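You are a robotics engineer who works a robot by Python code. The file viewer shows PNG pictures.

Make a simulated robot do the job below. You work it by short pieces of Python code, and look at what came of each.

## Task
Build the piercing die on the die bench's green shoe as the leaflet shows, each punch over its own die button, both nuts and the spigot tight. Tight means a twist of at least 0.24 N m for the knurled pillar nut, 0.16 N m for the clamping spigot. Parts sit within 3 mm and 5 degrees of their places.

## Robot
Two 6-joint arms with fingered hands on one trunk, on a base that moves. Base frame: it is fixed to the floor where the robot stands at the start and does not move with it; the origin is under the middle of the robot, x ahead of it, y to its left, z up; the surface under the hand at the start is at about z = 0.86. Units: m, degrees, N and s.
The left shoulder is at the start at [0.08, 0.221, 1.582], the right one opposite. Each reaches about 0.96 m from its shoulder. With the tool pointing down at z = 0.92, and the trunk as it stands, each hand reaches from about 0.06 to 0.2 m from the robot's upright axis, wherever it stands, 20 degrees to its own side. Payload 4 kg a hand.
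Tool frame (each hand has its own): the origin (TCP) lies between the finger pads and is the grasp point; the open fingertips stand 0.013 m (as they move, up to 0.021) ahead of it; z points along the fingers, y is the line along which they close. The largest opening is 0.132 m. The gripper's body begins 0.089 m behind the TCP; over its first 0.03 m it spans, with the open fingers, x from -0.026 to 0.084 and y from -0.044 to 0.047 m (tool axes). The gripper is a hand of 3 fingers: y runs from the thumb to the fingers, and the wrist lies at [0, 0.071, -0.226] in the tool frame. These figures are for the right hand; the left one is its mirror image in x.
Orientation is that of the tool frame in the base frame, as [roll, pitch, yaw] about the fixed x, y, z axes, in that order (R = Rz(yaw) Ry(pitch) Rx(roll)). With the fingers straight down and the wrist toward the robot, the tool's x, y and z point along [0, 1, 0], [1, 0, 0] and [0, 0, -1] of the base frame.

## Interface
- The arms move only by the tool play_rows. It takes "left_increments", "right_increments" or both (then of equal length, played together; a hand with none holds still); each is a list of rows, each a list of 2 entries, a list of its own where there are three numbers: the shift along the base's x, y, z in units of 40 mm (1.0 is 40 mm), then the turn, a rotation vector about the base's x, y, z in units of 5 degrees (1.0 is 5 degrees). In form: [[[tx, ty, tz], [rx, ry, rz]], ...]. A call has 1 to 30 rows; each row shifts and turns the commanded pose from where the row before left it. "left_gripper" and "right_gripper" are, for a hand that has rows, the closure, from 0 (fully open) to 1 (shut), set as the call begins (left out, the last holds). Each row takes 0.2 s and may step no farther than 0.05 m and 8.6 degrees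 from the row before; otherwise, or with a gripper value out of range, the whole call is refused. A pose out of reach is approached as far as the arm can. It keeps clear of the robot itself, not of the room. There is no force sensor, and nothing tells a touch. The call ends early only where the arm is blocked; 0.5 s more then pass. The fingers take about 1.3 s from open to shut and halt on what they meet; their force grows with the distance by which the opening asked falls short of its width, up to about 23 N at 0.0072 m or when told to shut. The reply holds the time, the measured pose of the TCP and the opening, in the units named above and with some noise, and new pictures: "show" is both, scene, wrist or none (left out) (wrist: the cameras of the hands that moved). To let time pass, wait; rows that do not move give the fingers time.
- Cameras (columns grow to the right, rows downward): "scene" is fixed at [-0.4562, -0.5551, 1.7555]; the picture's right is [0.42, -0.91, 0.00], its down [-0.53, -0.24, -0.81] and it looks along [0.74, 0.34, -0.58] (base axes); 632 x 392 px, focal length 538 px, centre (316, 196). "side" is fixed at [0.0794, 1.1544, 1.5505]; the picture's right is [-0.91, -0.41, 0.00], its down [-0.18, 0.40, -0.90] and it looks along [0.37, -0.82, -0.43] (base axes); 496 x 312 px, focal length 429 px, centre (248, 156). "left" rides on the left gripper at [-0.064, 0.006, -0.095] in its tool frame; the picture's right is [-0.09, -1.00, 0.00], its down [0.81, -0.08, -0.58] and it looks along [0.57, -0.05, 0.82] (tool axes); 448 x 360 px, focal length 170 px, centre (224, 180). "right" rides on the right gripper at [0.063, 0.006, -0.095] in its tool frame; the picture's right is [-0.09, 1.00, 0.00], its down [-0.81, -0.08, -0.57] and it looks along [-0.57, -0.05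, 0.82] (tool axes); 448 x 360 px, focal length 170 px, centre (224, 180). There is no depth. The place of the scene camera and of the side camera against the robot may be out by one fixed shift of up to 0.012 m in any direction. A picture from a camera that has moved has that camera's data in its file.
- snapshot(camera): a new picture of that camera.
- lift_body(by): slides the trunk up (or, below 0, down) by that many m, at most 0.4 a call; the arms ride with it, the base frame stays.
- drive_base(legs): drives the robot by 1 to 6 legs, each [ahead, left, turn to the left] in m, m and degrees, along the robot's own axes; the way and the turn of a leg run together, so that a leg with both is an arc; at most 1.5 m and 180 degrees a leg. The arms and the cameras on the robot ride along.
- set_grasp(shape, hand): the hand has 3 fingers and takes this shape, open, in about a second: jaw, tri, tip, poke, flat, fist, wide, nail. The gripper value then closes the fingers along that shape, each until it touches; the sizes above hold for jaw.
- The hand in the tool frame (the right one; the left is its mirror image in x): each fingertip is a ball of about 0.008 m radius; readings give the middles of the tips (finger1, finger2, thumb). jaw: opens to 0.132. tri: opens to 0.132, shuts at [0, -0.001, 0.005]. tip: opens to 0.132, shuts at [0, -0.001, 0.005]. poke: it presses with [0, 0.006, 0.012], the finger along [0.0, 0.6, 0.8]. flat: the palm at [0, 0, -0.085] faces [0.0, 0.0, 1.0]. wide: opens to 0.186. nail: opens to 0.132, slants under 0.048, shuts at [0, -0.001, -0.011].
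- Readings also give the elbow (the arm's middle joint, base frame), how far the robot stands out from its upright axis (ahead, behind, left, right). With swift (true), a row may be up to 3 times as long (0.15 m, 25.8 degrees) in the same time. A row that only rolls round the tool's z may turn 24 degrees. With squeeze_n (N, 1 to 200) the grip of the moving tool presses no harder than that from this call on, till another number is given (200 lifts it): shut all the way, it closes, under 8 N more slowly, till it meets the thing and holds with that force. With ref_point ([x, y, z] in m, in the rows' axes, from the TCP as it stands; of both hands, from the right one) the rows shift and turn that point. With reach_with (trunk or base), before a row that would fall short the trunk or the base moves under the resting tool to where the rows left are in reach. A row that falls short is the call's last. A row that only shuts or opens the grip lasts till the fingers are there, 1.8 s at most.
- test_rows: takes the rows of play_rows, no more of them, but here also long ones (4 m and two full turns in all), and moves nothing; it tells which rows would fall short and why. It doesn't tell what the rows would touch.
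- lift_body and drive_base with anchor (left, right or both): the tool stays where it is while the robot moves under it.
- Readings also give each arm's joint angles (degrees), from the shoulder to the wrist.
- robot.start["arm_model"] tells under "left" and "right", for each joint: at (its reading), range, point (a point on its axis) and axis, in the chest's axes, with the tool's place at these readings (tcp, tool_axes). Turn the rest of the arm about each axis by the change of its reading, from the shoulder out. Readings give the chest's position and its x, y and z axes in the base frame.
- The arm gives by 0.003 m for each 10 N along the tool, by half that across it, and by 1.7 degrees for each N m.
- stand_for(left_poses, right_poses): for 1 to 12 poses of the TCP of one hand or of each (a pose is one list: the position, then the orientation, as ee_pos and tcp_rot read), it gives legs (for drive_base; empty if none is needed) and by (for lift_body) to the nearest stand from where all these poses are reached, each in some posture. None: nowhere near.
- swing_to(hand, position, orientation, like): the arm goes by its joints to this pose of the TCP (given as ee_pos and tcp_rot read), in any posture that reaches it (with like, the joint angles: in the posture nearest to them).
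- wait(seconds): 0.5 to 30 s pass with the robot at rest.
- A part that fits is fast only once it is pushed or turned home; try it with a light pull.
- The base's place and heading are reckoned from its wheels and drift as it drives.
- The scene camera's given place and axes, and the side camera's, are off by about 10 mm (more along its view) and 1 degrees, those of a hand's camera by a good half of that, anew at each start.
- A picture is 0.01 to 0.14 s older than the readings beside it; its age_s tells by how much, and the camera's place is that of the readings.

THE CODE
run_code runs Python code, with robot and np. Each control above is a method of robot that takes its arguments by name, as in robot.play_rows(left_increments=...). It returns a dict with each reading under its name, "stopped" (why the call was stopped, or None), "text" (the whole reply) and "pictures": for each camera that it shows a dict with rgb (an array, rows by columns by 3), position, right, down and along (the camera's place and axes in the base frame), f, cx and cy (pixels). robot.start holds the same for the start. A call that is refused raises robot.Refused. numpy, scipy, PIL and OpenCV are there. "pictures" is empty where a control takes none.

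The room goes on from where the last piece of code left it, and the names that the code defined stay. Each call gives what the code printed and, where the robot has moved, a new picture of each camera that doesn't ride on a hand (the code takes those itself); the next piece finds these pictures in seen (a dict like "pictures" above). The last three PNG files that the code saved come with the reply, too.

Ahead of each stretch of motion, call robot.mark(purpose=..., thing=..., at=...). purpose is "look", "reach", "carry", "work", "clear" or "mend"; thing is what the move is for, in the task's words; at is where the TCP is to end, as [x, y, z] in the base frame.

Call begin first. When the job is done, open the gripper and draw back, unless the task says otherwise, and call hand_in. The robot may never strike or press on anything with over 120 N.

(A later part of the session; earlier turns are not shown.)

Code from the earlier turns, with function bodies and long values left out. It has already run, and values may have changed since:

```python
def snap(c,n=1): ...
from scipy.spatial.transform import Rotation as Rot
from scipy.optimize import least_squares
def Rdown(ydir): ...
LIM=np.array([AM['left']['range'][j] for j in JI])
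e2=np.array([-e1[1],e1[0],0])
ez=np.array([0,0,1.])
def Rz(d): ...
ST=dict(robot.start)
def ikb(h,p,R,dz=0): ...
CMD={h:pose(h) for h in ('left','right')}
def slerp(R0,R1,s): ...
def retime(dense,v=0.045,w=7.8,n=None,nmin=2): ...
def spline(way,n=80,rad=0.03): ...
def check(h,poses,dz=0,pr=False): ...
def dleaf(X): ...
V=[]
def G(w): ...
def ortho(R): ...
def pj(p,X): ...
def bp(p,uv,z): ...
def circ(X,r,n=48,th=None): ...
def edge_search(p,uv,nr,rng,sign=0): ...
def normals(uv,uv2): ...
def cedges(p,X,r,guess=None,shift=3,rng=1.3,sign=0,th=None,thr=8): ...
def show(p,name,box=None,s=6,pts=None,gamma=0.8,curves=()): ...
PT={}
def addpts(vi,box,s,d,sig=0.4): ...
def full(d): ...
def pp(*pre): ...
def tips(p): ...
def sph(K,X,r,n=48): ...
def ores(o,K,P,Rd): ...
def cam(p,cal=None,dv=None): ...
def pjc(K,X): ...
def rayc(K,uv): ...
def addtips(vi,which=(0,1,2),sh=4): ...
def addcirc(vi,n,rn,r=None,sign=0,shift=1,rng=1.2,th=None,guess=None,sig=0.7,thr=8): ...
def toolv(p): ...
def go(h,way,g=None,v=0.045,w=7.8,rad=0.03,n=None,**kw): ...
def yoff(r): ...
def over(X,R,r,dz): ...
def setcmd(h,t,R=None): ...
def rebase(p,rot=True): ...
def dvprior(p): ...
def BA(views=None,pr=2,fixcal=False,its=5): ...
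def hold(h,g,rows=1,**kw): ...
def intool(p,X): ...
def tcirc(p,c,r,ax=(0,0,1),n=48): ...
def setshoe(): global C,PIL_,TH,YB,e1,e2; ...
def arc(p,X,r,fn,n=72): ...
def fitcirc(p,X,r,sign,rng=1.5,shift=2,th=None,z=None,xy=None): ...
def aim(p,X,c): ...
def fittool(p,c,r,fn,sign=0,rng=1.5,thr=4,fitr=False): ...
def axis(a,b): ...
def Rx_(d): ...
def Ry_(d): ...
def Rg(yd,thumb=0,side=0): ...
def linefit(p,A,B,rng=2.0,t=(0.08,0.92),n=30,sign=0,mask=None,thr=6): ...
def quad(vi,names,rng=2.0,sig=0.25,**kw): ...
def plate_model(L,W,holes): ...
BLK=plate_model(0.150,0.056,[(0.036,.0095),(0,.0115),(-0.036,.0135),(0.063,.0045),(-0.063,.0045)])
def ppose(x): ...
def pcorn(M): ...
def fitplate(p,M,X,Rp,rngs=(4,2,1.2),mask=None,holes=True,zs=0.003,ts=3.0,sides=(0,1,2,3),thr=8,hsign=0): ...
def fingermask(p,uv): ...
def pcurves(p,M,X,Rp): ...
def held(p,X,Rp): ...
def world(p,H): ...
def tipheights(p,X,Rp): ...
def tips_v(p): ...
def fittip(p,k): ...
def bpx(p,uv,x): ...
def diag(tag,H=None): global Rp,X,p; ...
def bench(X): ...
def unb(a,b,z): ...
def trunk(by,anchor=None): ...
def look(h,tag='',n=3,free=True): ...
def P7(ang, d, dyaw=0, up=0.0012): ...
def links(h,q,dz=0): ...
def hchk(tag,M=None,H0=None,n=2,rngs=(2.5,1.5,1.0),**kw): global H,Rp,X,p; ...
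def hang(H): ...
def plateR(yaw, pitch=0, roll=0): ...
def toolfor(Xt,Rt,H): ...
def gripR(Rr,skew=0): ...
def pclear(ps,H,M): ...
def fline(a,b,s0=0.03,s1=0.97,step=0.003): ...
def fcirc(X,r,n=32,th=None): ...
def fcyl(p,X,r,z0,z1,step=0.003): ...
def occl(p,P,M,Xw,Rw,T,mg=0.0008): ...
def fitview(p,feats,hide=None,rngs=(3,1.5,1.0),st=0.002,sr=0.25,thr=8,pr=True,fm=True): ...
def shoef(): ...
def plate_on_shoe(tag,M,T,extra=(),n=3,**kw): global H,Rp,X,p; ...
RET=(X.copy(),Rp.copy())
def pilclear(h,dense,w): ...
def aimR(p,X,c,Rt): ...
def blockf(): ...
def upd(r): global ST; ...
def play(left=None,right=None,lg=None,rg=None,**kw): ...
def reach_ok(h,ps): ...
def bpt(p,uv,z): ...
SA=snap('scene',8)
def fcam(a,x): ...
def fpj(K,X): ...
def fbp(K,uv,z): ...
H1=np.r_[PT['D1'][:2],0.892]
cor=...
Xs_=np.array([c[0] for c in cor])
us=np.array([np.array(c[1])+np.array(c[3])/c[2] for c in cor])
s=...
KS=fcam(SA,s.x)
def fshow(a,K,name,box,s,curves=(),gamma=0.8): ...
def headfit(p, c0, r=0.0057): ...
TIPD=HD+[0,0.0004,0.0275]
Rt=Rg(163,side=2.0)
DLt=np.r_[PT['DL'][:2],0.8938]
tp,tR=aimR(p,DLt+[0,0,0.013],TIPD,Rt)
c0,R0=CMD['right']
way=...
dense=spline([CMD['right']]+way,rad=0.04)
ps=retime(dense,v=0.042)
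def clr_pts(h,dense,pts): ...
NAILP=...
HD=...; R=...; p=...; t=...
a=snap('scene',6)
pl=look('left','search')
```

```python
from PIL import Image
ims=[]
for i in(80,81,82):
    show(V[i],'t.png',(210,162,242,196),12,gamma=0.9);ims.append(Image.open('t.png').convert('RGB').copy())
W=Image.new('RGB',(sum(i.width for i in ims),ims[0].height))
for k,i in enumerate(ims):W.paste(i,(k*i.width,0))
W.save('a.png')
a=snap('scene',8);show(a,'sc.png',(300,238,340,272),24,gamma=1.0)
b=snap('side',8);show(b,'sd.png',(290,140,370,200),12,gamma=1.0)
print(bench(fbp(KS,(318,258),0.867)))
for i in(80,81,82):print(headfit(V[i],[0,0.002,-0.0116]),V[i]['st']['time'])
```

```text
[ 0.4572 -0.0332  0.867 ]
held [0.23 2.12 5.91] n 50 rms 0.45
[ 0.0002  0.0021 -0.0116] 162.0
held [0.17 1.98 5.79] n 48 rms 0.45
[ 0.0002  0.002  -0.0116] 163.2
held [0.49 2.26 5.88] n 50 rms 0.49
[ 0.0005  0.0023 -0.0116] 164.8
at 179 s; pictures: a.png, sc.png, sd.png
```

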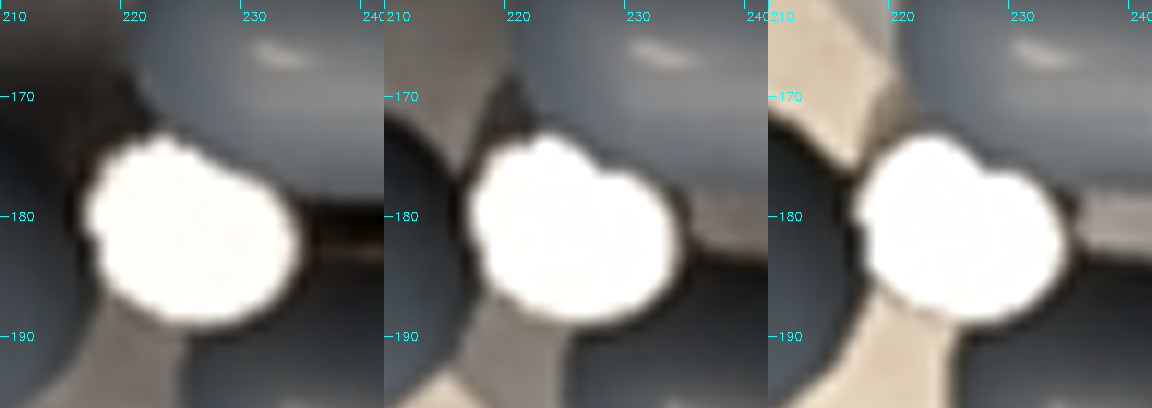

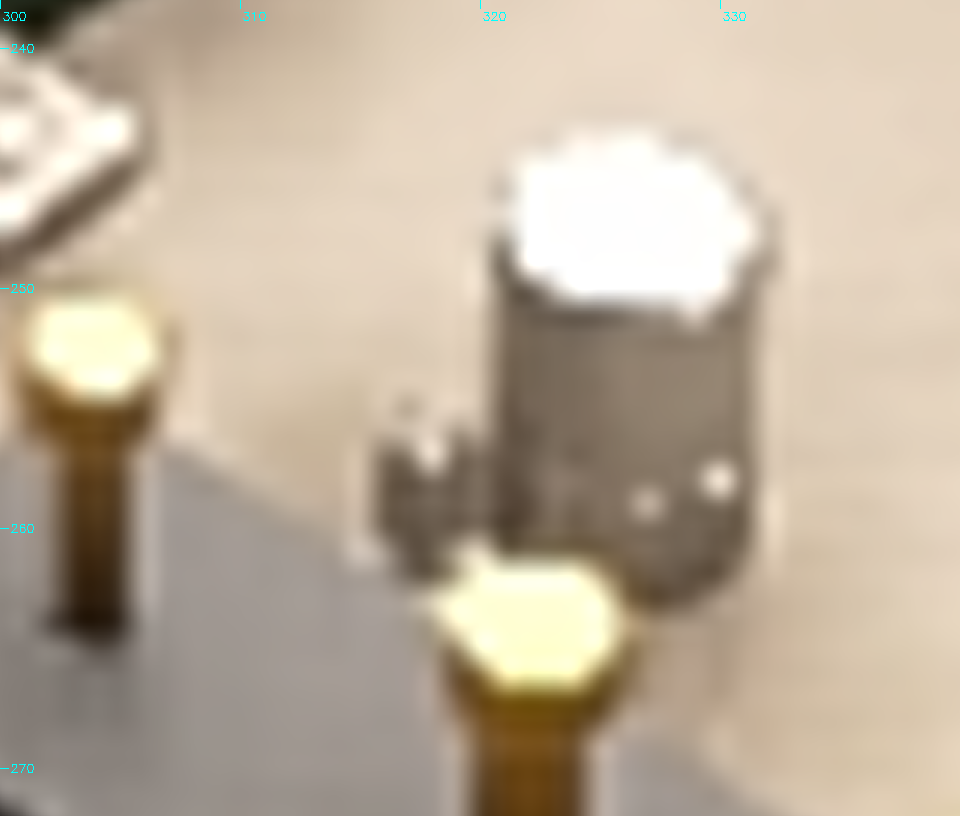

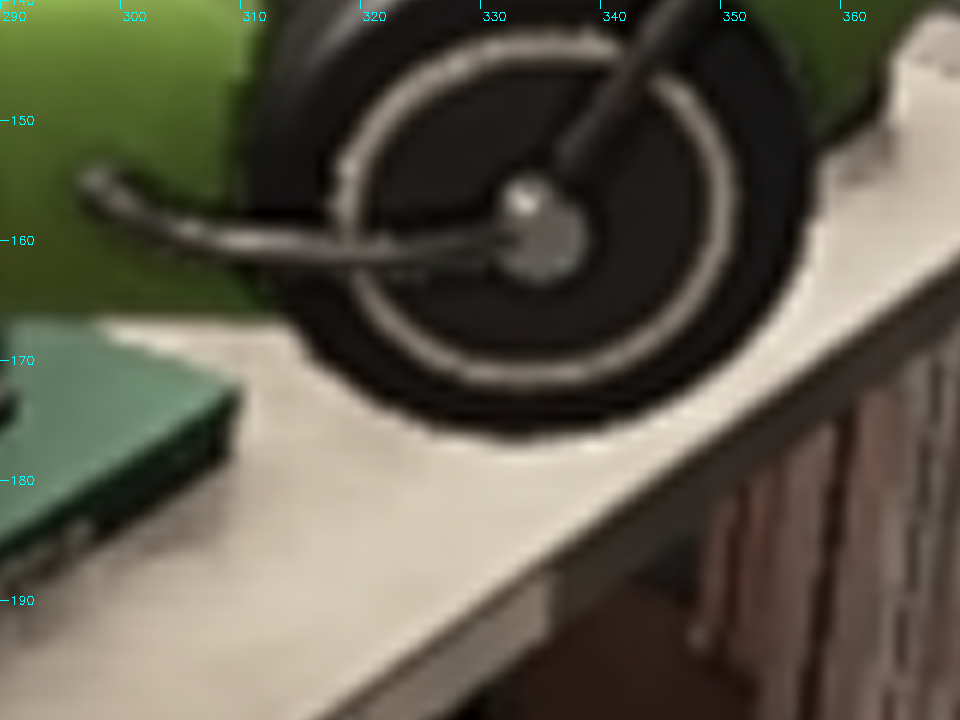

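```python
c0,R0=CMD['right'];Rd=Rg(127,thumb=0.7)
robot.mark(purpose='reach',thing='second dowel',at=[0.3083,-0.3643,0.889])
way=[(c0+[0,0,0.07]-0.012*e2,R0),(unb(0.4646,0.17,1.03),slerp(R0,Rd,0.1)),(unb(0.4646,0.06,1.035),slerp(R0,Rd,0.45)),(unb(0.462,-0.025,0.985),slerp(R0,Rd,0.72))]
dense=spline([CMD['right']]+way,rad=0.035);ps=retime(dense)
NP2=[([0.012,0.02,-0.011],.008),([-0.012,0.02,-0.011],.008),([0,-0.021,-0.012],.009),([0.012,0.042,-0.017],.012),([-0.012,0.042,-0.017],.012),([0.012,0.06,-0.04],.015),([-0.012,0.06,-0.04],.015),([0,-0.042,-0.025],.012),([0,-0.065,-0.045],.015)]
print(len(ps),check('right',ps),clr_pts('right',dense,NP2))
if reach_ok('right',ps) and clr_pts('right',dense,NP2)>0.004:
    play(right=ps,rg=G(0.024),squeeze_n=200)
    pf=look('right','fallen dowel',n=4)
    show(pf,'a.png',(130,60,330,260),5,gamma=1.0)
```

```text
10 15.80912505091787 0.010197385932053282
right t=181.4 pos [ 0.435  -0.1598  0.9851] err mm [-0.1 -2.5  0.1] deg [-0.06 -0.37  0.13] w 0.0236 q [ -19.3   -6.6  122.9  -34.   -93.8 -126.8] chest z 1.4725
view 85 right tool [ 0.435  -0.1595  0.9856] ydir 137.16 tilt 0.83 off cmd mm [-0.09 -2.2   0.62] deg [-0.03 -0.37 -0.02]
at 181 s; pictures: scene, side, a.png
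```

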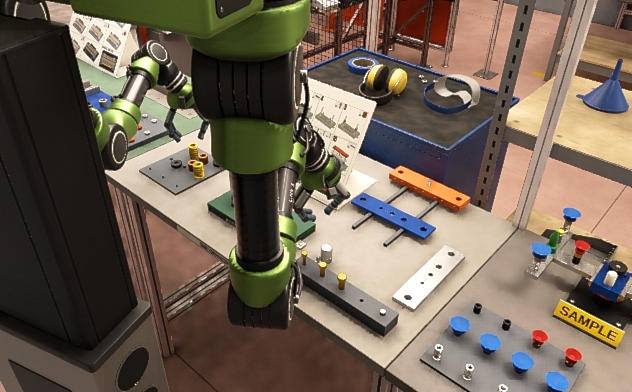

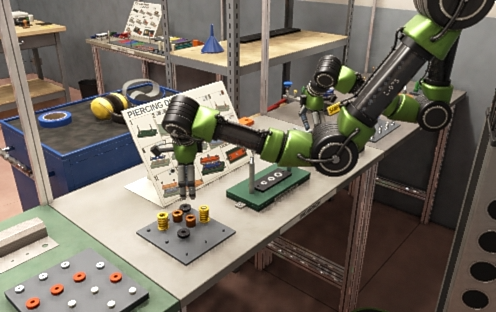

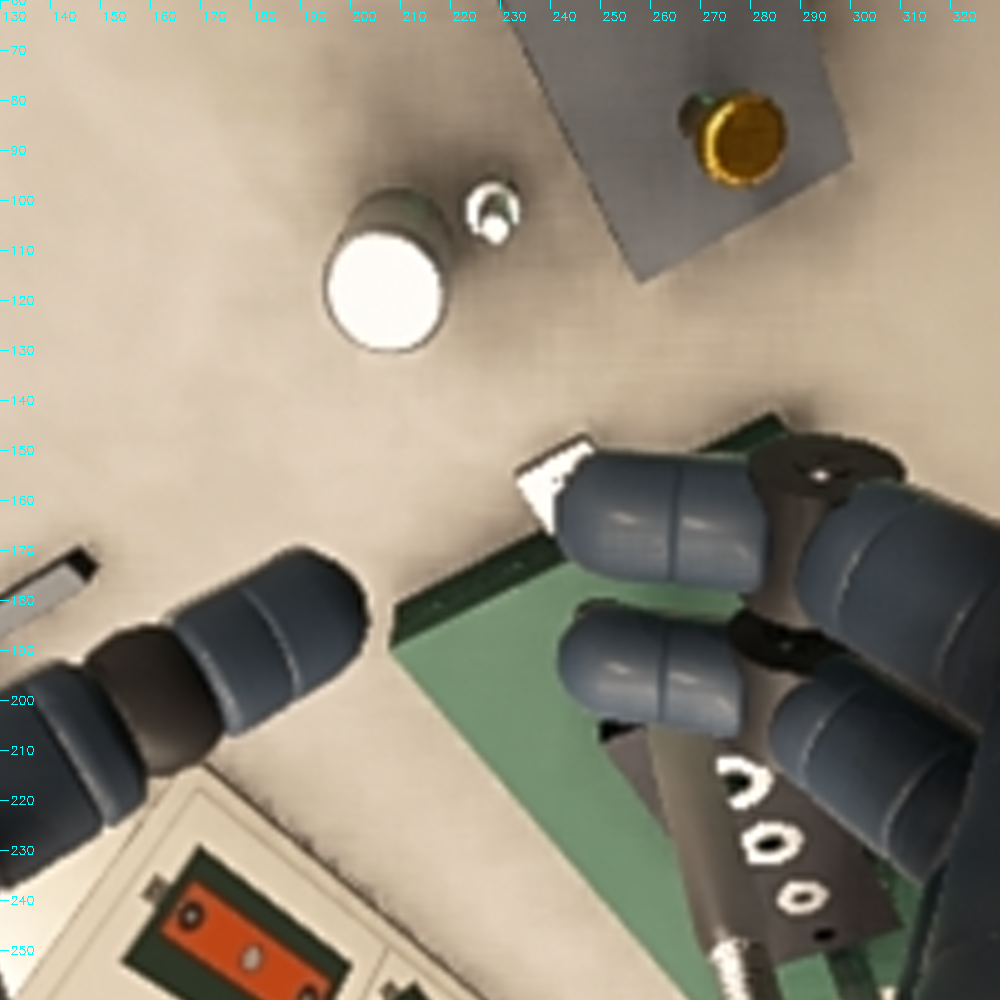

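```python
p=pf
e=fitview(p,[fline(PT['bkFL'],PT['bkFR'],0.01,0.3),fline(PT['bkFL'],PT['bkNL'],0.1,0.9),fline(PT['shFR'],PT['shFL'],0.02,0.45),fline(PT['shFR'],PT['shNR'],0.02,0.25),fcirc(PT['SG'],0.011)])
Xs1,rs1,_,_=fitcirc(p,PT['SG'],0.011,-1);print('spigot',bench(Xs1),rs1)
Xh=bp(p,(228.5,102),0.869);Xh,rh,_,_=fitcirc(p,Xh,0.006,-1,shift=1);print('head ring',bench(Xh),rh)
for z in(0.885,0.889,0.893):print(z,bench(bp(p,(229,105.6),z)))
show(p,'a.png',(190,88,245,135),16,curves=[pj(p,circ(Xh,rh)),pj(p,circ(np.r_[Xh[:2],0.889],0.003)),pj(p,circ(Xs1,rs1))],gamma=1.3)
PT['FD']=Xh.copy()
tp,tR=aimR(p,PT['D2'],[0,0.0031,0.010],Rg(125,thumb=0.7))
c0,R0=CMD['right']
way=[(unb(0.43,-0.14,0.975),slerp(R0,tR,0.6)),(tp+[0,0,0.035],tR),(tp,tR)]
ps=retime(spline([CMD['right']]+way,rad=0.035))
if reach_ok('right',ps+[(tp-[0,0,0.024],tR)]):
    play(right=ps)
    p=look('right','dowel2 hover')
    e=fitview(p,blockf()+[fcirc(PT['D2'],0.0057)])
    print(intool(p,PT['D2'])*1e3,toolv(p)[0],ST['right_fingertips'])
    show(p,'b.png',(150,100,320,240),6,curves=[pj(p,circ(PT['D2']-[0,0,h],0.006)) for h in(0,0.008)],gamma=0.6)
```

```text
fitview d mm [-0.89 -0.13  1.03] +- [0.63 0.73 0.91] deg [ 0.08 -0.03  0.13] | per feat (n,mean,med): [(25, 0.02, 0.12), (12, 0.07, 0.11), (38, 0.02, 0.03), (9, -0.11, 0.12), (17, 0.81, 0.8)]
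spigot [ 0.4706 -0.0462  0.9004] 0.011914863146421267
head ring [ 0.4452 -0.0426  0.869 ] 0.006194028032265322
0.885 [ 0.4452 -0.0424  0.885 ]
0.889 [ 0.4448 -0.0432  0.889 ]
0.893 [ 0.4444 -0.044   0.893 ]
right hand would fall short: row 6, 7, 8, 9 (row 6: the arm would meet the robot's body; short by 0.019 m and 1.0 degrees; the last pose is in reach with the trunk moved by 0.1 m; with reach_with the robot looks for a place from which the rows are in reach)
right fingertips at the last pose, as now bent (base frame): [[0.289, -0.357, 0.896], [0.309, -0.343, 0.895], [0.323, -0.384, 0.896]]
at 181 s; pictures: scene, side, a.png
```

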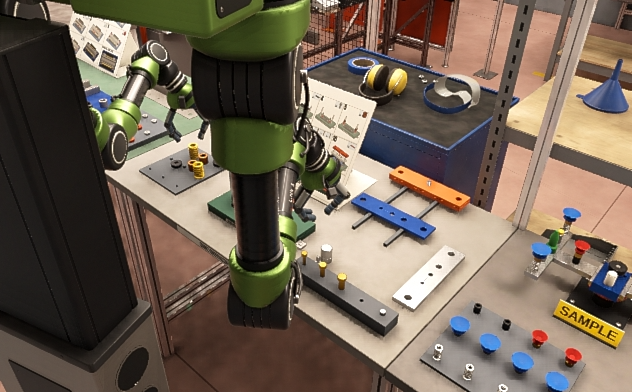

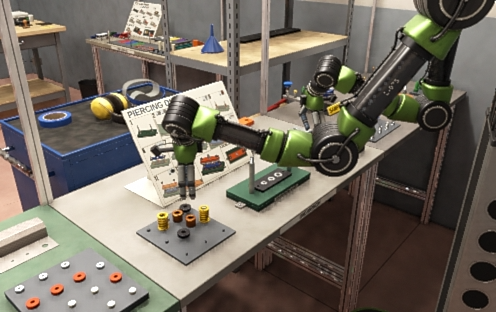

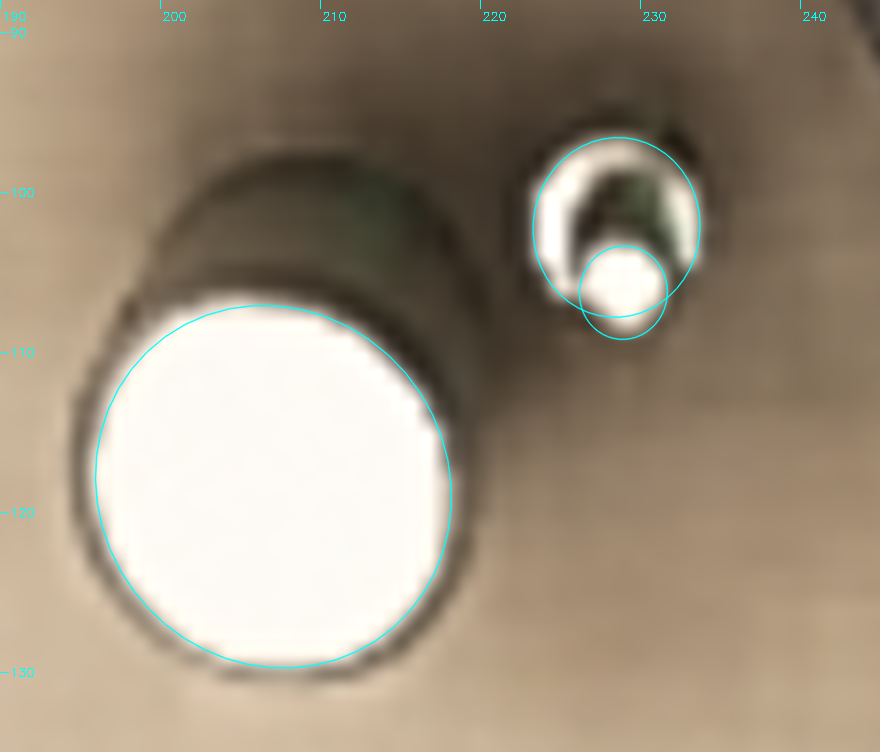

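```python
p=pf
for yd in(118,112,106,100,94):
    tp,tR=aimR(p,PT['D2'],[0,0.0031,0.010],Rg(yd,thumb=0.7))
    way=[(unb(0.43,-0.14,0.975),slerp(R0,tR,0.6)),(tp+[0,0,0.035],tR),(tp,tR)]
    ps=retime(spline([CMD['right']]+way,rad=0.035))
    tR2=Rz(5)@tR
    ok=reach_ok('right',ps+[(tp-[0,0,0.024],tR2)]);print(yd,ok)
    if ok:break
if ok:
    play(right=ps);YD2=yd
    p=look('right','dowel2 hover')
    e=fitview(p,blockf()+[fcirc(PT['D2'],0.0057)])
    print(intool(p,PT['D2'])*1e3,toolv(p)[0],ST['right_fingertips'])
    show(p,'b.png',(150,100,320,240),6,curves=[pj(p,circ(PT['D2']-[0,0,h],0.006)) for h in(0,0.008)],gamma=0.6)
```

```text
right hand would fall short: row 6, 7, 8, 9 (row 6: the arm would meet the robot's body; short by 0.013 m and 1.0 degrees; the last pose is in reach with the trunk moved by 0.1 m; with reach_with the robot looks for a place from which the rows are in reach)
right fingertips at the last pose, as now bent (base frame): [[0.289, -0.357, 0.896], [0.309, -0.344, 0.895], [0.322, -0.385, 0.896]]
118 False
right hand would fall short: row 6, 7, 8, 9 (row 6: the arm would meet the robot's body; short by 0.006 m and 0.0 degrees; the last pose is in reach with the trunk moved by -0.1 m; with reach_with the robot looks for a place from which the rows are in reach)
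right fingertips at the last pose, as now bent (base frame): [[0.29, -0.354, 0.896], [0.312, -0.344, 0.895], [0.32, -0.386, 0.896]]
112 False
right hand would fall short: row 7, 8, 9 (row 7: the arm would meet the robot's body; short by 0.029 m and 2.0 degrees; the last pose is in reach with the trunk moved by -0.1 m; with reach_with the robot looks for a place from which the rows are in reach)
right fingertips at the last pose, as now bent (base frame): [[0.291, -0.353, 0.896], [0.314, -0.344, 0.895], [0.317, -0.387, 0.896]]
106 False
right hand would fall short: row 8, 9 (row 8: the arm would meet the robot's body; short by 0.01 m and 0.0 degrees; the last pose is in reach with the trunk moved by -0.1 m; with reach_with the robot looks for a place from which the rows are in reach)
right fingertips at the last pose, as now bent (base frame): [[0.293, -0.351, 0.896], [0.316, -0.345, 0.895], [0.315, -0.388, 0.896]]
100 False
right hand would fall short: row 10 (row 10: the arm would meet the robot's body; short by 0.004 m and 1.0 degrees; the last pose is in reach with the trunk moved by -0.05 m; with reach_with the robot looks for a place from which the rows are in reach)
right fingertips at the last pose, as now bent (base frame): [[0.294, -0.349, 0.896], [0.318, -0.345, 0.895], [0.312, -0.388, 0.896]]
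94 False
at 181 s; pictures: scene, side
```

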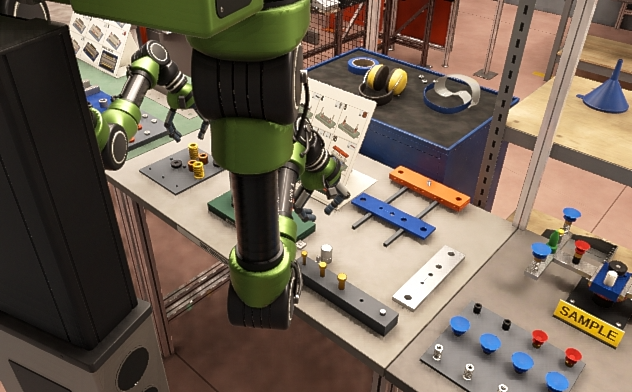

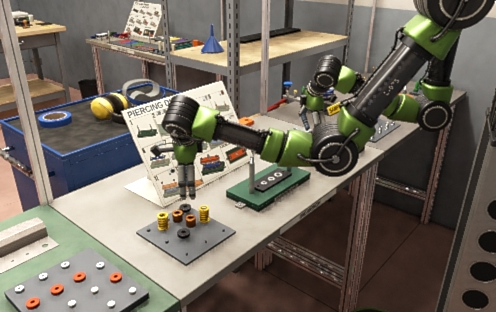

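```python
def Rax(zv,roll):
    zv=np.array(zv,float);zv/=np.linalg.norm(zv);y=ez-zv*zv[2];y/=np.linalg.norm(y);x=np.cross(y,zv)
    return np.column_stack([x,y,zv])@Rz(roll)
def marg_(q): return np.minimum(q-LIM[:,0],LIM[:,1]-q).min()
def segd(a,b,c,d):
    s=np.linspace(0,1,7)[:,None];return np.linalg.norm((a+(b-a)*s)[:,None]-(c+(d-c)*s)[None],axis=-1).min()
def armclear(h,q,P,R,dz):
    L=links(h,q,dz);pts=[(L[2],.075),(L[3],.055),((L[3]+L[4])/2,.045),(L[4],.055),(P+R@[0,0.03,-0.16],.045),(P+R@[0,0,-0.1],.045),(P+R@[0.07*(1 if h=='right' else -1),0,-0.1],.02),(P+R@[0,.05,-0.04],.02),(P+R@[0,-.055,-0.04],.02)]
    m=9
    for a,r in pts:
        m=min(m,dleaf(a)-r,a[2]-0.93-r)
        for n in('PL','PR'):m=min(m,np.linalg.norm([a[0]-PT[n][0],a[1]-PT[n][1],max(0,a[2]-1.004)])-0.008-r)
    return m,L[2]
FD=PT['FD'];WQ=np.array([1,1,1,0.8,0.8,0.5])
for dz in(0,0.11):
    qr0=ikb('right',FD+[0,0,0.02],Rdown(75),dz);ql0=ikb('left',CMD['left'][0],CMD['left'][1],dz);ql1=ikb('left',np.r_[PT['DR'][:2],0.92],Rdown(138),dz)
    print('dz',dz,np.round(qr0),np.round(ql0),np.round(ql1))
    res=[]
    for x in(0.42,0.5,0.58):
      for y in(-0.25,-0.15,-0.05):
        for z in(1.05,1.12):
          for phi in(40,65,90,115):
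            for el in(-20,0,20,40):
                zv=np.array([np.cos(np.radians(phi))*np.cos(np.radians(el)),np.sin(np.radians(phi))*np.cos(np.radians(el)),np.sin(np.radians(el))]);P=np.array([x,y,z]);best={}
                for h,s,qa in(('right',1,[qr0,qr0]),('left',-1,[ql0,ql1])):
                    for roll in range(-180,180,30):
                        R=Rax(s*zv,roll);q=ikb(h,P,R,dz)
                        if q is None or marg_(q)<5:continue
                        c=sum(np.linalg.norm((q-a)*WQ) for a in qa)
                        if h in best and c>best[h][0]:continue
                        m,el_=armclear(h,q,P,R,dz)
                        if m>0.015 and el_[0]>0.02:best[h]=(c,roll,np.round(q))
                if len(best)==2:res.append((best['right'][0]+best['left'][0],x,y,z,phi,el,best))
    res.sort(key=lambda a:a[0])
    for a in res[:6]:print(round(a[0]),a[1:6],a[6])
```

```text
dz 0 [ -19.   -1.  100.  -37. -118.  -69.] [ 19.  25.  81.  39. -95. 109.] [-29.   3. 101.   9. -65. 166.]
310 (0.5, -0.05, 1.12, 65, 0) {'right': (np.float64(154.23526889140115), 0, array([  6.,  -6., 118.,  46., -91., -61.])), 'left': (np.float64(155.43596482228367), 120, array([ -5.,  13.,  78., 109., -75., 152.]))}
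316 (0.5, -0.05, 1.12, 65, 20) {'right': (np.float64(188.53320457745835), 0, array([  8.,  -9., 107.,  67., -77., -76.])), 'left': (np.float64(126.99463902646244), 120, array([ -5.,  13.,  91.,  89., -76., 159.]))}
320 (0.5, -0.05, 1.12, 90, 20) {'right': (np.float64(186.59115539919907), 0, array([   9.,    7.,   90.,   71., -101.,  -86.])), 'left': (np.float64(133.42127590829608), 120, array([ -7.,  -2., 109.,  78., -50., 166.]))}
320 (0.58, -0.05, 1.12, 65, 0) {'right': (np.float64(150.04918838498998), 0, array([  5.,   6., 105.,  46., -89., -61.])), 'left': (np.float64(170.43398418452387), 120, array([ -4.,  28.,  56., 111., -78., 145.]))}
322 (0.58, -0.05, 1.12, 65, 20) {'right': (np.float64(187.97721956014368), 0, array([  6.,   3.,  94.,  67., -75., -76.])), 'left': (np.float64(134.2381846812899), 120, array([ -4.,  26.,  72.,  90., -77., 152.]))}
324 (0.58, -0.05, 1.12, 90, 20) {'right': (np.float64(196.80622837983358), 0, array([  7.,  20.,  72.,  70., -98., -90.])), 'left': (np.float64(126.85236686509812), 120, array([ -6.,  10.,  95.,  80., -51., 162.]))}
dz 0.11 [ -19.    1.   80.  -33. -103.  -57.] [ 19.  25.  63.  40. -81.  97.] [-29.   4.  82.  11. -47. 162.]
301 (0.42, -0.05, 1.05, 65, 0) {'right': (np.float64(159.01220079459233), 30, array([ 10., -13.,  93.,  55., -90., -66.])), 'left': (np.float64(142.00944175327288), 90, array([ -5.,   5.,  63.,  98., -71., 157.]))}
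304 (0.58, -0.05, 1.12, 90, 0) {'right': (np.float64(154.8257152398201), 0, array([  6.,  20.,  67.,  50., -93., -96.])), 'left': (np.float64(148.7522443862522), 90, array([ -6.,  10.,  69., 101., -45., 165.]))}
307 (0.58, -0.05, 1.12, 65, 0) {'right': (np.float64(146.2561145430244), 0, array([  5.,   4.,  89.,  48., -76., -74.])), 'left': (np.float64(161.07268790652375), 90, array([ -4.,  33.,  34.,  98., -73., 156.]))}
308 (0.42, -0.05, 1.05, 65, 20) {'right': (np.float64(186.46205884703082), 30, array([ 11.,  -8.,  74.,  74., -89., -86.])), 'left': (np.float64(121.0761115079918), 90, array([ -7.,  -0.,  83.,  77., -65., 166.]))}
308 (0.5, -0.05, 1.12, 90, -20) {'right': (np.float64(120.30467489906056), 0, array([   2.,    7.,   98.,   31., -104.,  -85.])), 'left': (np.float64(188.08767164716778), 90, array([ -9.,   3.,  64., 131., -54., 149.]))}
311 (0.5, -0.15, 1.12, 65, 0) {'right': (np.float64(164.36577330515317), 0, array([ 22.,  -4.,  98.,  50., -90., -85.])), 'left': (np.float64(146.43403949108676), 90, array([-17.,  18.,  59.,  98., -59., 164.]))}
at 181 s; pictures: none, as the robot has not moved
```

```python
trunk(0.108,anchor='both')
p=look('right','after trunk',n=1)
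for yd in(124,118,112,106):
    tp,tR=aimR(p,PT['D2'],[0,0.0031,0.010],Rg(yd,thumb=0.7))
    c0,R0=CMD['right']
    way=[(unb(0.43,-0.14,0.975),slerp(R0,tR,0.7)),(tp+[0,0,0.035],tR),(tp,tR)]
    ps=retime(spline([CMD['right']]+way,rad=0.035))
    tR2=Rz(4)@tR
    ok=reach_ok('right',ps+[(tp-[0,0,0.024],tR2),(tp+[0,0,0.01],tR2),(tp+[0,0,0.06],tR2)]);print(yd,ok)
    if ok:break
if ok:
    play(right=ps);YD2=yd
    p=look('right','dowel2 hover')
    e=fitview(p,blockf()+[fcirc(PT['D2'],0.0057)])
    print(intool(p,PT['D2'])*1e3,toolv(p)[0],ST['right_fingertips'])
    show(p,'b.png',(150,100,320,240),6,curves=[pj(p,circ(PT['D2']-[0,0,h],0.006)) for h in(0,0.008)],gamma=0.6)
```

```text
left t=183.6 pos [0.6171 0.3285 0.9801] err mm [0.7 0.3 0.1] deg [-0.32  0.16 -0.1 ] w 0.0453 q [ 18.7  24.   64.7  39.8 -82.   97.9] chest z 1.581
right t=183.6 pos [ 0.4349 -0.1595  0.9851] err mm [-0.2 -2.2  0.1] deg [-0.06 -0.37  0.03] w 0.0236 q [ -19.4   -9.7  107.5  -34.7  -78.6 -116.3] chest z 1.581
view 86 right tool [ 0.435  -0.1592  0.9856] ydir 137.09 tilt 0.83 off cmd mm [-0.1  -1.89  0.57] deg [-0.03 -0.35 -0.09]
right hand would fall short: row 7, 10, 11 (row 7: the arm would meet the robot's body; short by 0.027 m and 1.0 degrees; the last pose is in reach with the trunk moved by -0.15 m; with reach_with the robot looks for a place from which the rows are in reach)
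right fingertips at the last pose, as now bent (base frame): [[0.288, -0.359, 0.981], [0.307, -0.344, 0.98], [0.323, -0.383, 0.982]]
124 False
right hand would fall short: row 11 (row 11: the arm would meet the robot's body; short by 0.039 m and 0.0 degrees; the last pose is in reach with the trunk moved by -0.15 m; with reach_with the robot looks for a place from which the rows are in reach)
right fingertips at the last pose, as now bent (base frame): [[0.289, -0.356, 0.981], [0.309, -0.344, 0.98], [0.321, -0.385, 0.982]]
118 False
right hand would fall short: row 11 (row 11: the arm would meet the robot's body; short by 0.022 m and 0.0 degrees; the last pose is in reach with the trunk moved by -0.15 m; with reach_with the robot looks for a place from which the rows are in reach)
right fingertips at the last pose, as now bent (base frame): [[0.29, -0.354, 0.981], [0.311, -0.344, 0.98], [0.319, -0.386, 0.982]]
112 False
106 True
right t=185.8 pos [ 0.3091 -0.3679  0.9101] err mm [-0.2 -2.4  0.5] deg [-0.36 -0.12  0.12] w 0.0236 q [  21.1  -22.7  105.2  -35.1  -61.3 -115.9] chest z 1.579
view 87 right tool [ 0.3097 -0.3669  0.9105] ydir 106.13 tilt 0.72 off cmd mm [ 0.41 -1.44  0.87] deg [-0.32 -0.04  0.05]
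fitview d mm [ 1.05  1.75 -1.4 ] +- [0.43 0.5  0.54] deg [ 0.1  -0.03 -0.12] | per feat (n,mean,med): [(13, -0.04, 0.1), (24, 0.08, 0.22), (12, -0.12, 0.12), (32, -0.18, 0.31)]
[2.1495 1.403  8.9441] [ 0.3108 -0.3652  0.9091] [[0.012, 0.0199, -0.0103], [-0.012, 0.0207, -0.0101], [-0.0007, -0.0214, -0.0128]]
at 186 s; pictures: scene, side, b.png
```

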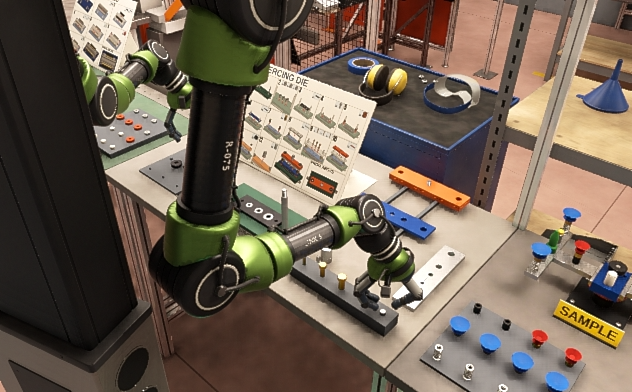

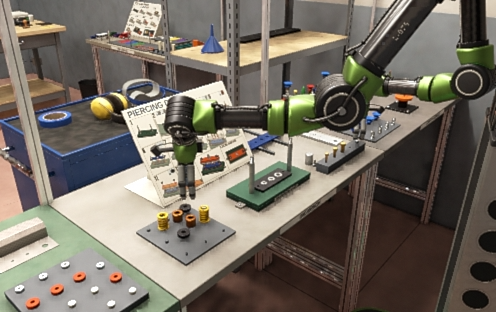

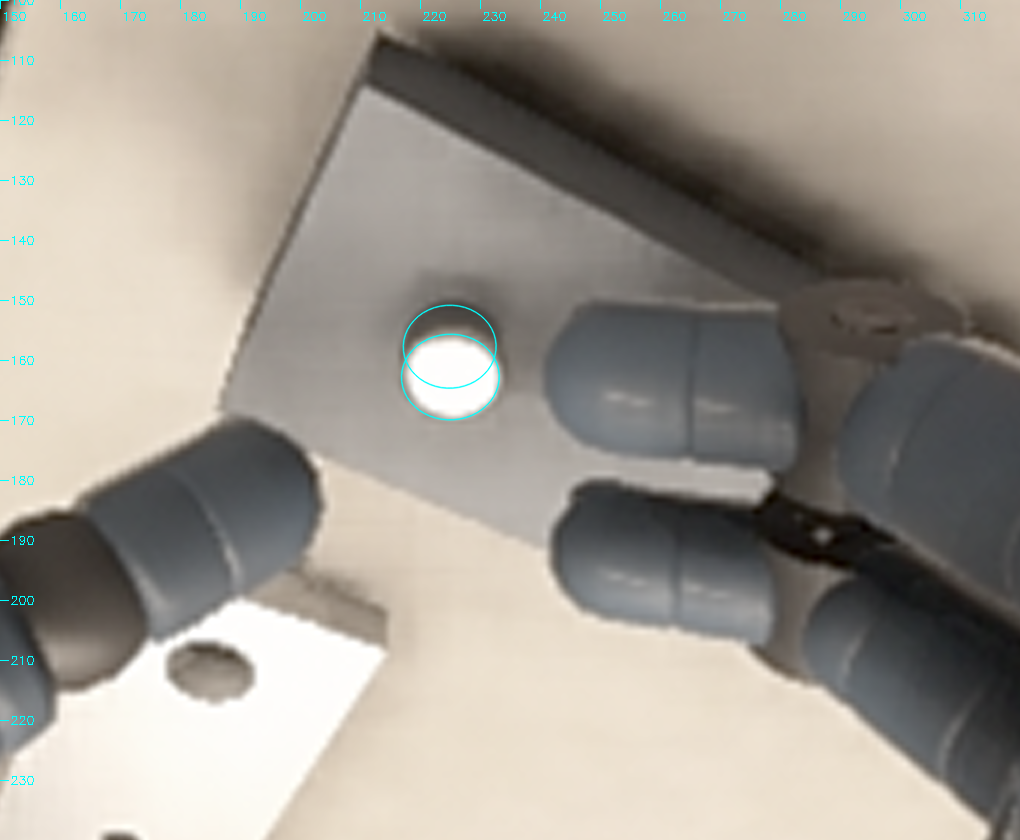

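```python
Rt=Rg(106,thumb=0.7)
tp,tR=aimR(p,PT['D2'],[0,0.0025,-0.0128],Rt)
c0,R0=CMD['right']
play(right=[(c0+(tp-c0)*[a,a,b],slerp(R0,tR,a)) for a,b in((0.6,0.2),(1,0.55),(1,0.85),(1,1))])
p=look('right','dowel2 down',free=False,n=2)
e=fitview(p,blockf()+[fcirc(PT['D2'],0.0057)])
d=intool(p,PT['D2']);print(d*1e3,toolv(p)[0],ST['right_fingertips'])
show(p,'a.png',(180,135,290,225),9,curves=[pj(p,circ(PT['D2']-[0,0,h],0.006)) for h in(0,0.008)],gamma=0.6)
```

```text
right t=186.9 pos [ 0.3072 -0.3703  0.8892] err mm [-0.2 -3.4  1.4] deg [-0.17 -0.26  0.12] w 0.0236 q [  22.1  -22.3  101.4  -35.8  -57.7 -114.5] chest z 1.5791
view 88 right tool [ 0.3077 -0.3693  0.8902] ydir 106.22 tilt 0.71 off cmd mm [ 0.33 -2.42  2.34] deg [-0.18 -0.25  0.14]
fitview d mm [ 0.81  1.48 -0.65] +- [0.34 0.43 0.51] deg [ 0.07 -0.07 -0.09] | per feat (n,mean,med): [(17, 0.05, 0.13), (16, -0.05, 0.1), (10, -0.18, 0.25), (32, -0.16, 0.37)]
[ -0.6561   3.6326 -10.5288] [ 0.3087 -0.3678  0.8896] [[0.012, 0.0199, -0.0103], [-0.012, 0.0207, -0.0101], [0.0003, -0.019, -0.0114]]
at 187 s; pictures: scene, side, a.png
```

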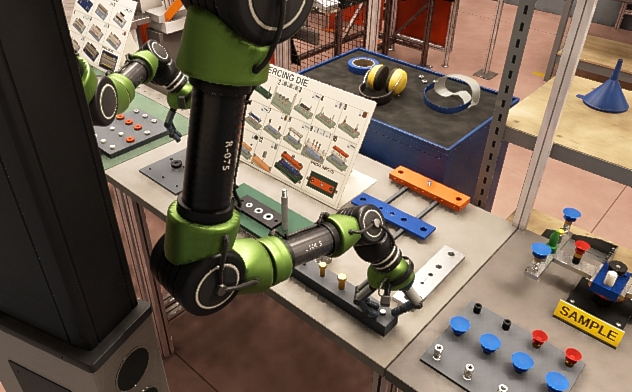

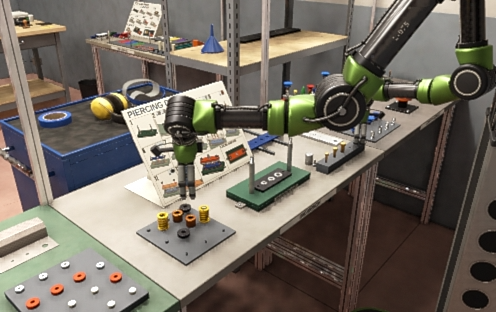

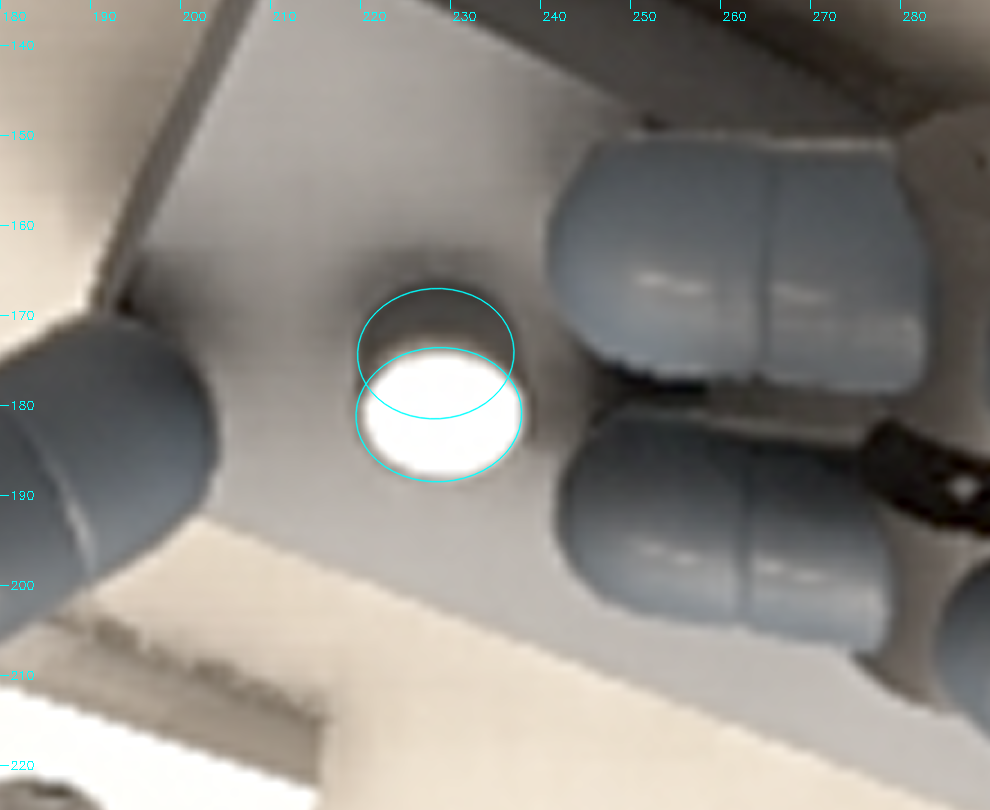

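```python
c0,R0=CMD['right'];sh=R0@np.array([-0.0005,0.0007,0]);sh[2]=0
play(right=[(c0+sh,R0)],rg=1.0,squeeze_n=4)
if ST['right_grip_width']>0.008:hold('right',1.0,rows=2)
p=look('right','dowel2 shut',free=False,n=1);pS=p
HD=headfit(p,[0,0.002,-0.0116])
show(p,'a.png',(200,150,260,210),12,gamma=0.8)
c0,R0=CMD['right'];z0=0.0015
robot.mark(purpose='work',thing='second dowel',at=(c0+0.008*e2+[0,0,0.0145]).tolist())
ps=[(c0+s*e2+[0,0,z0+d],R0) for s,d in((0,0.002),(0,0.010),(0,0.019),(0,0.0235),(0.005,0.024),(0.008,0.021),(0.008,0.0165),(0.008,0.0135))]
play(right=ps)
p=look('right','dowel2 pushed',free=False,n=2)
e=fitview(p,blockf())
print(toolv(p)[0],ST['right_fingertips'])
show(p,'b.png',(200,150,260,210),12,gamma=0.8)
a=snap('scene',4);show(a,'sc.png',(362,285,402,320),22,gamma=0.7)
```

```text
right t=188.4 pos [ 0.3069 -0.3689  0.888 ] err mm [-0.8 -2.8  0.2] deg [-0.17 -0.26  0.22] w 0.0029 q [  22.   -22.2  101.3  -35.9  -57.7 -114.2] chest z 1.579
view 89 right tool [ 0.3073 -0.3679  0.8889] ydir 106.20 tilt 0.73 off cmd mm [-0.42 -1.83  1.09] deg [-0.17 -0.3   0.12]
held [0.33 2.78 5.59] n 41 rms 0.16
right t=190.6 pos [ 0.3079 -0.3597  0.9049] err mm [-2.1 -1.3  2.1] deg [-0.07 -0.23  0.22] w 0.0 q [  20.   -23.   104.3  -35.6  -60.7 -114. ] chest z 1.579
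view 90 right tool [ 0.3092 -0.36    0.9044] ydir 106.27 tilt 0.84 off cmd mm [-0.86 -1.56  1.53] deg [-0.05 -0.23  0.19]
fitview d mm [1.12 1.04 0.23] +- [0.71 0.53 1.93] deg [ 0.04 -0.04 -0.13] | per feat (n,mean,med): [(23, -0.04, 0.08), (15, 0.02, 0.25)]
[ 0.3104 -0.359   0.9047] [[0.0119, 0.0054, -0.0118], [-0.0122, 0.0058, -0.0105], [-0.0004, -0.0071, -0.0127]]
at 191 s; pictures: scene, side, a.png, b.png, sc.png
```

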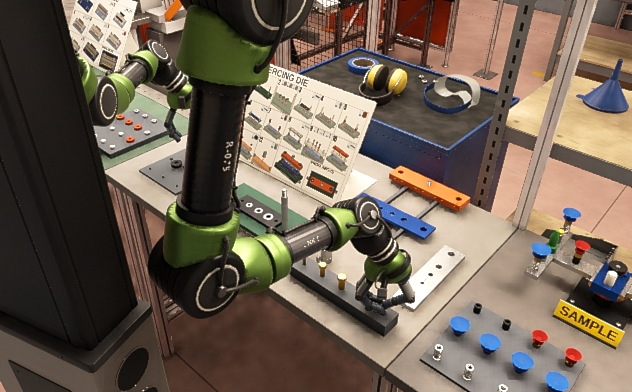

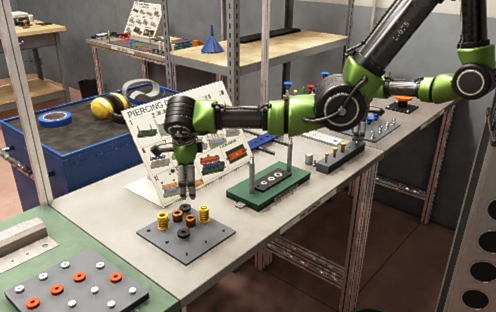

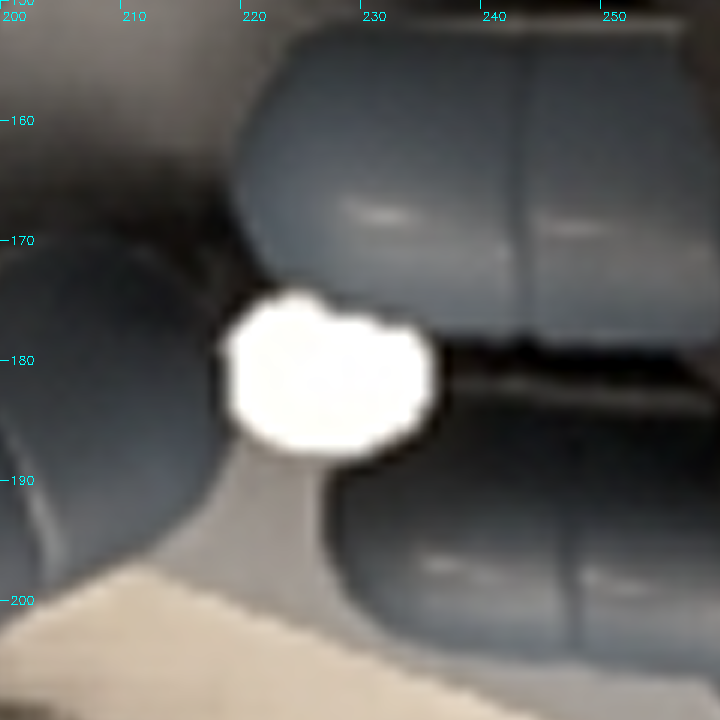

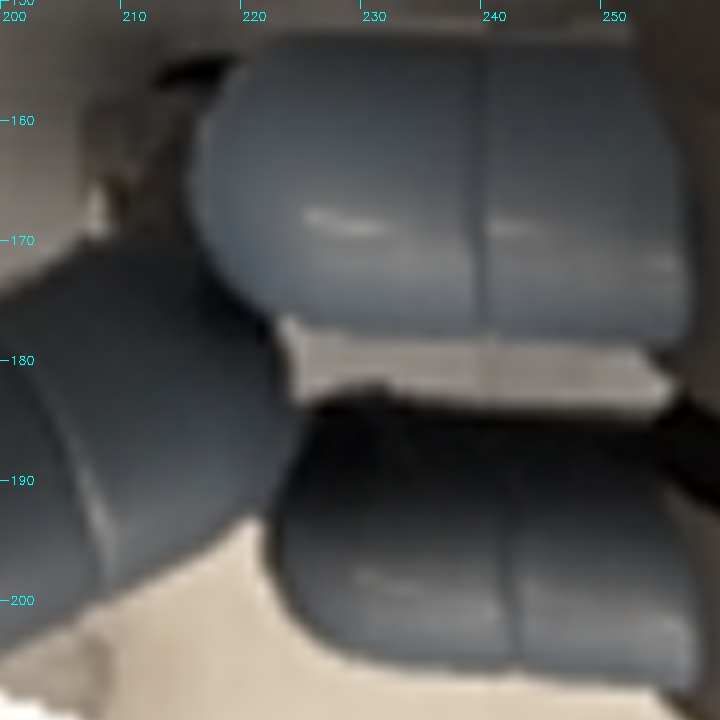

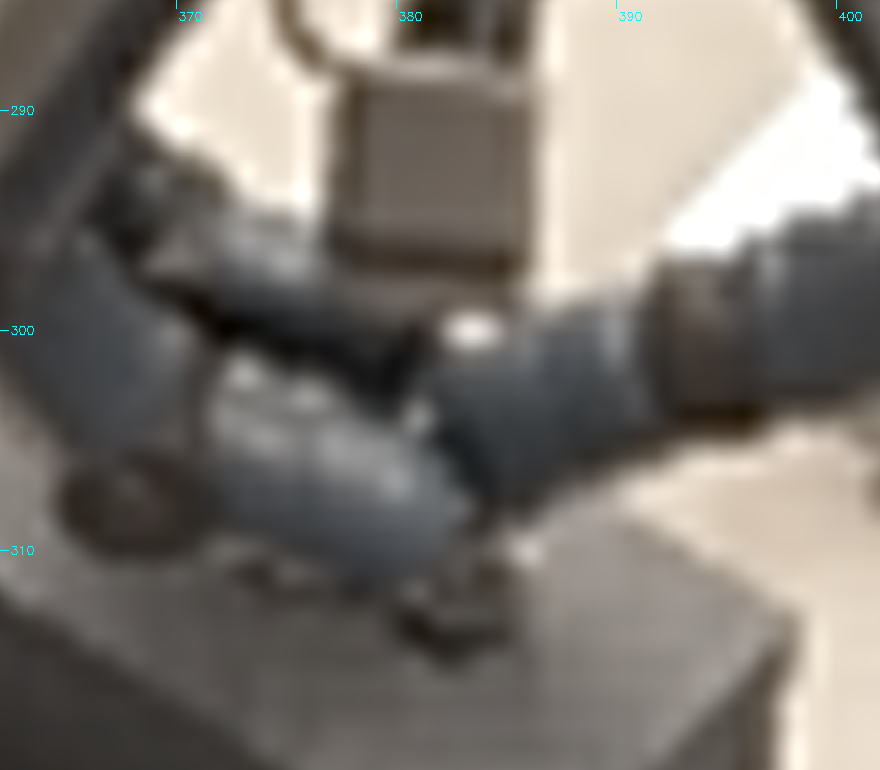

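```python
p=look('right','dowel2 lying',free=False,n=8);p['dv']=V[90]['dv'].copy()
show(p,'a.png',(180,115,290,215),9,gamma=0.45,curves=[pj(p,circ(np.r_[PT['D2'][:2],0.892],0.004))])
a=snap('scene',10);fshow(a,KS,'sc.png',(364,300,396,322),30,[circ(np.r_[PT['D2'][:2],0.892],0.004)],gamma=0.55)
b=snap('side',10);show(b,'sd.png',(320,125,380,175),16,gamma=0.6)
print(ST['time'])
```

```text
view 91 right tool [ 0.3092 -0.36    0.9044] ydir 106.27 tilt 0.84 off cmd mm [-0.86 -1.56  1.53] deg [-0.05 -0.23  0.19]
190.6
at 191 s; pictures: a.png, sc.png, sd.png
```

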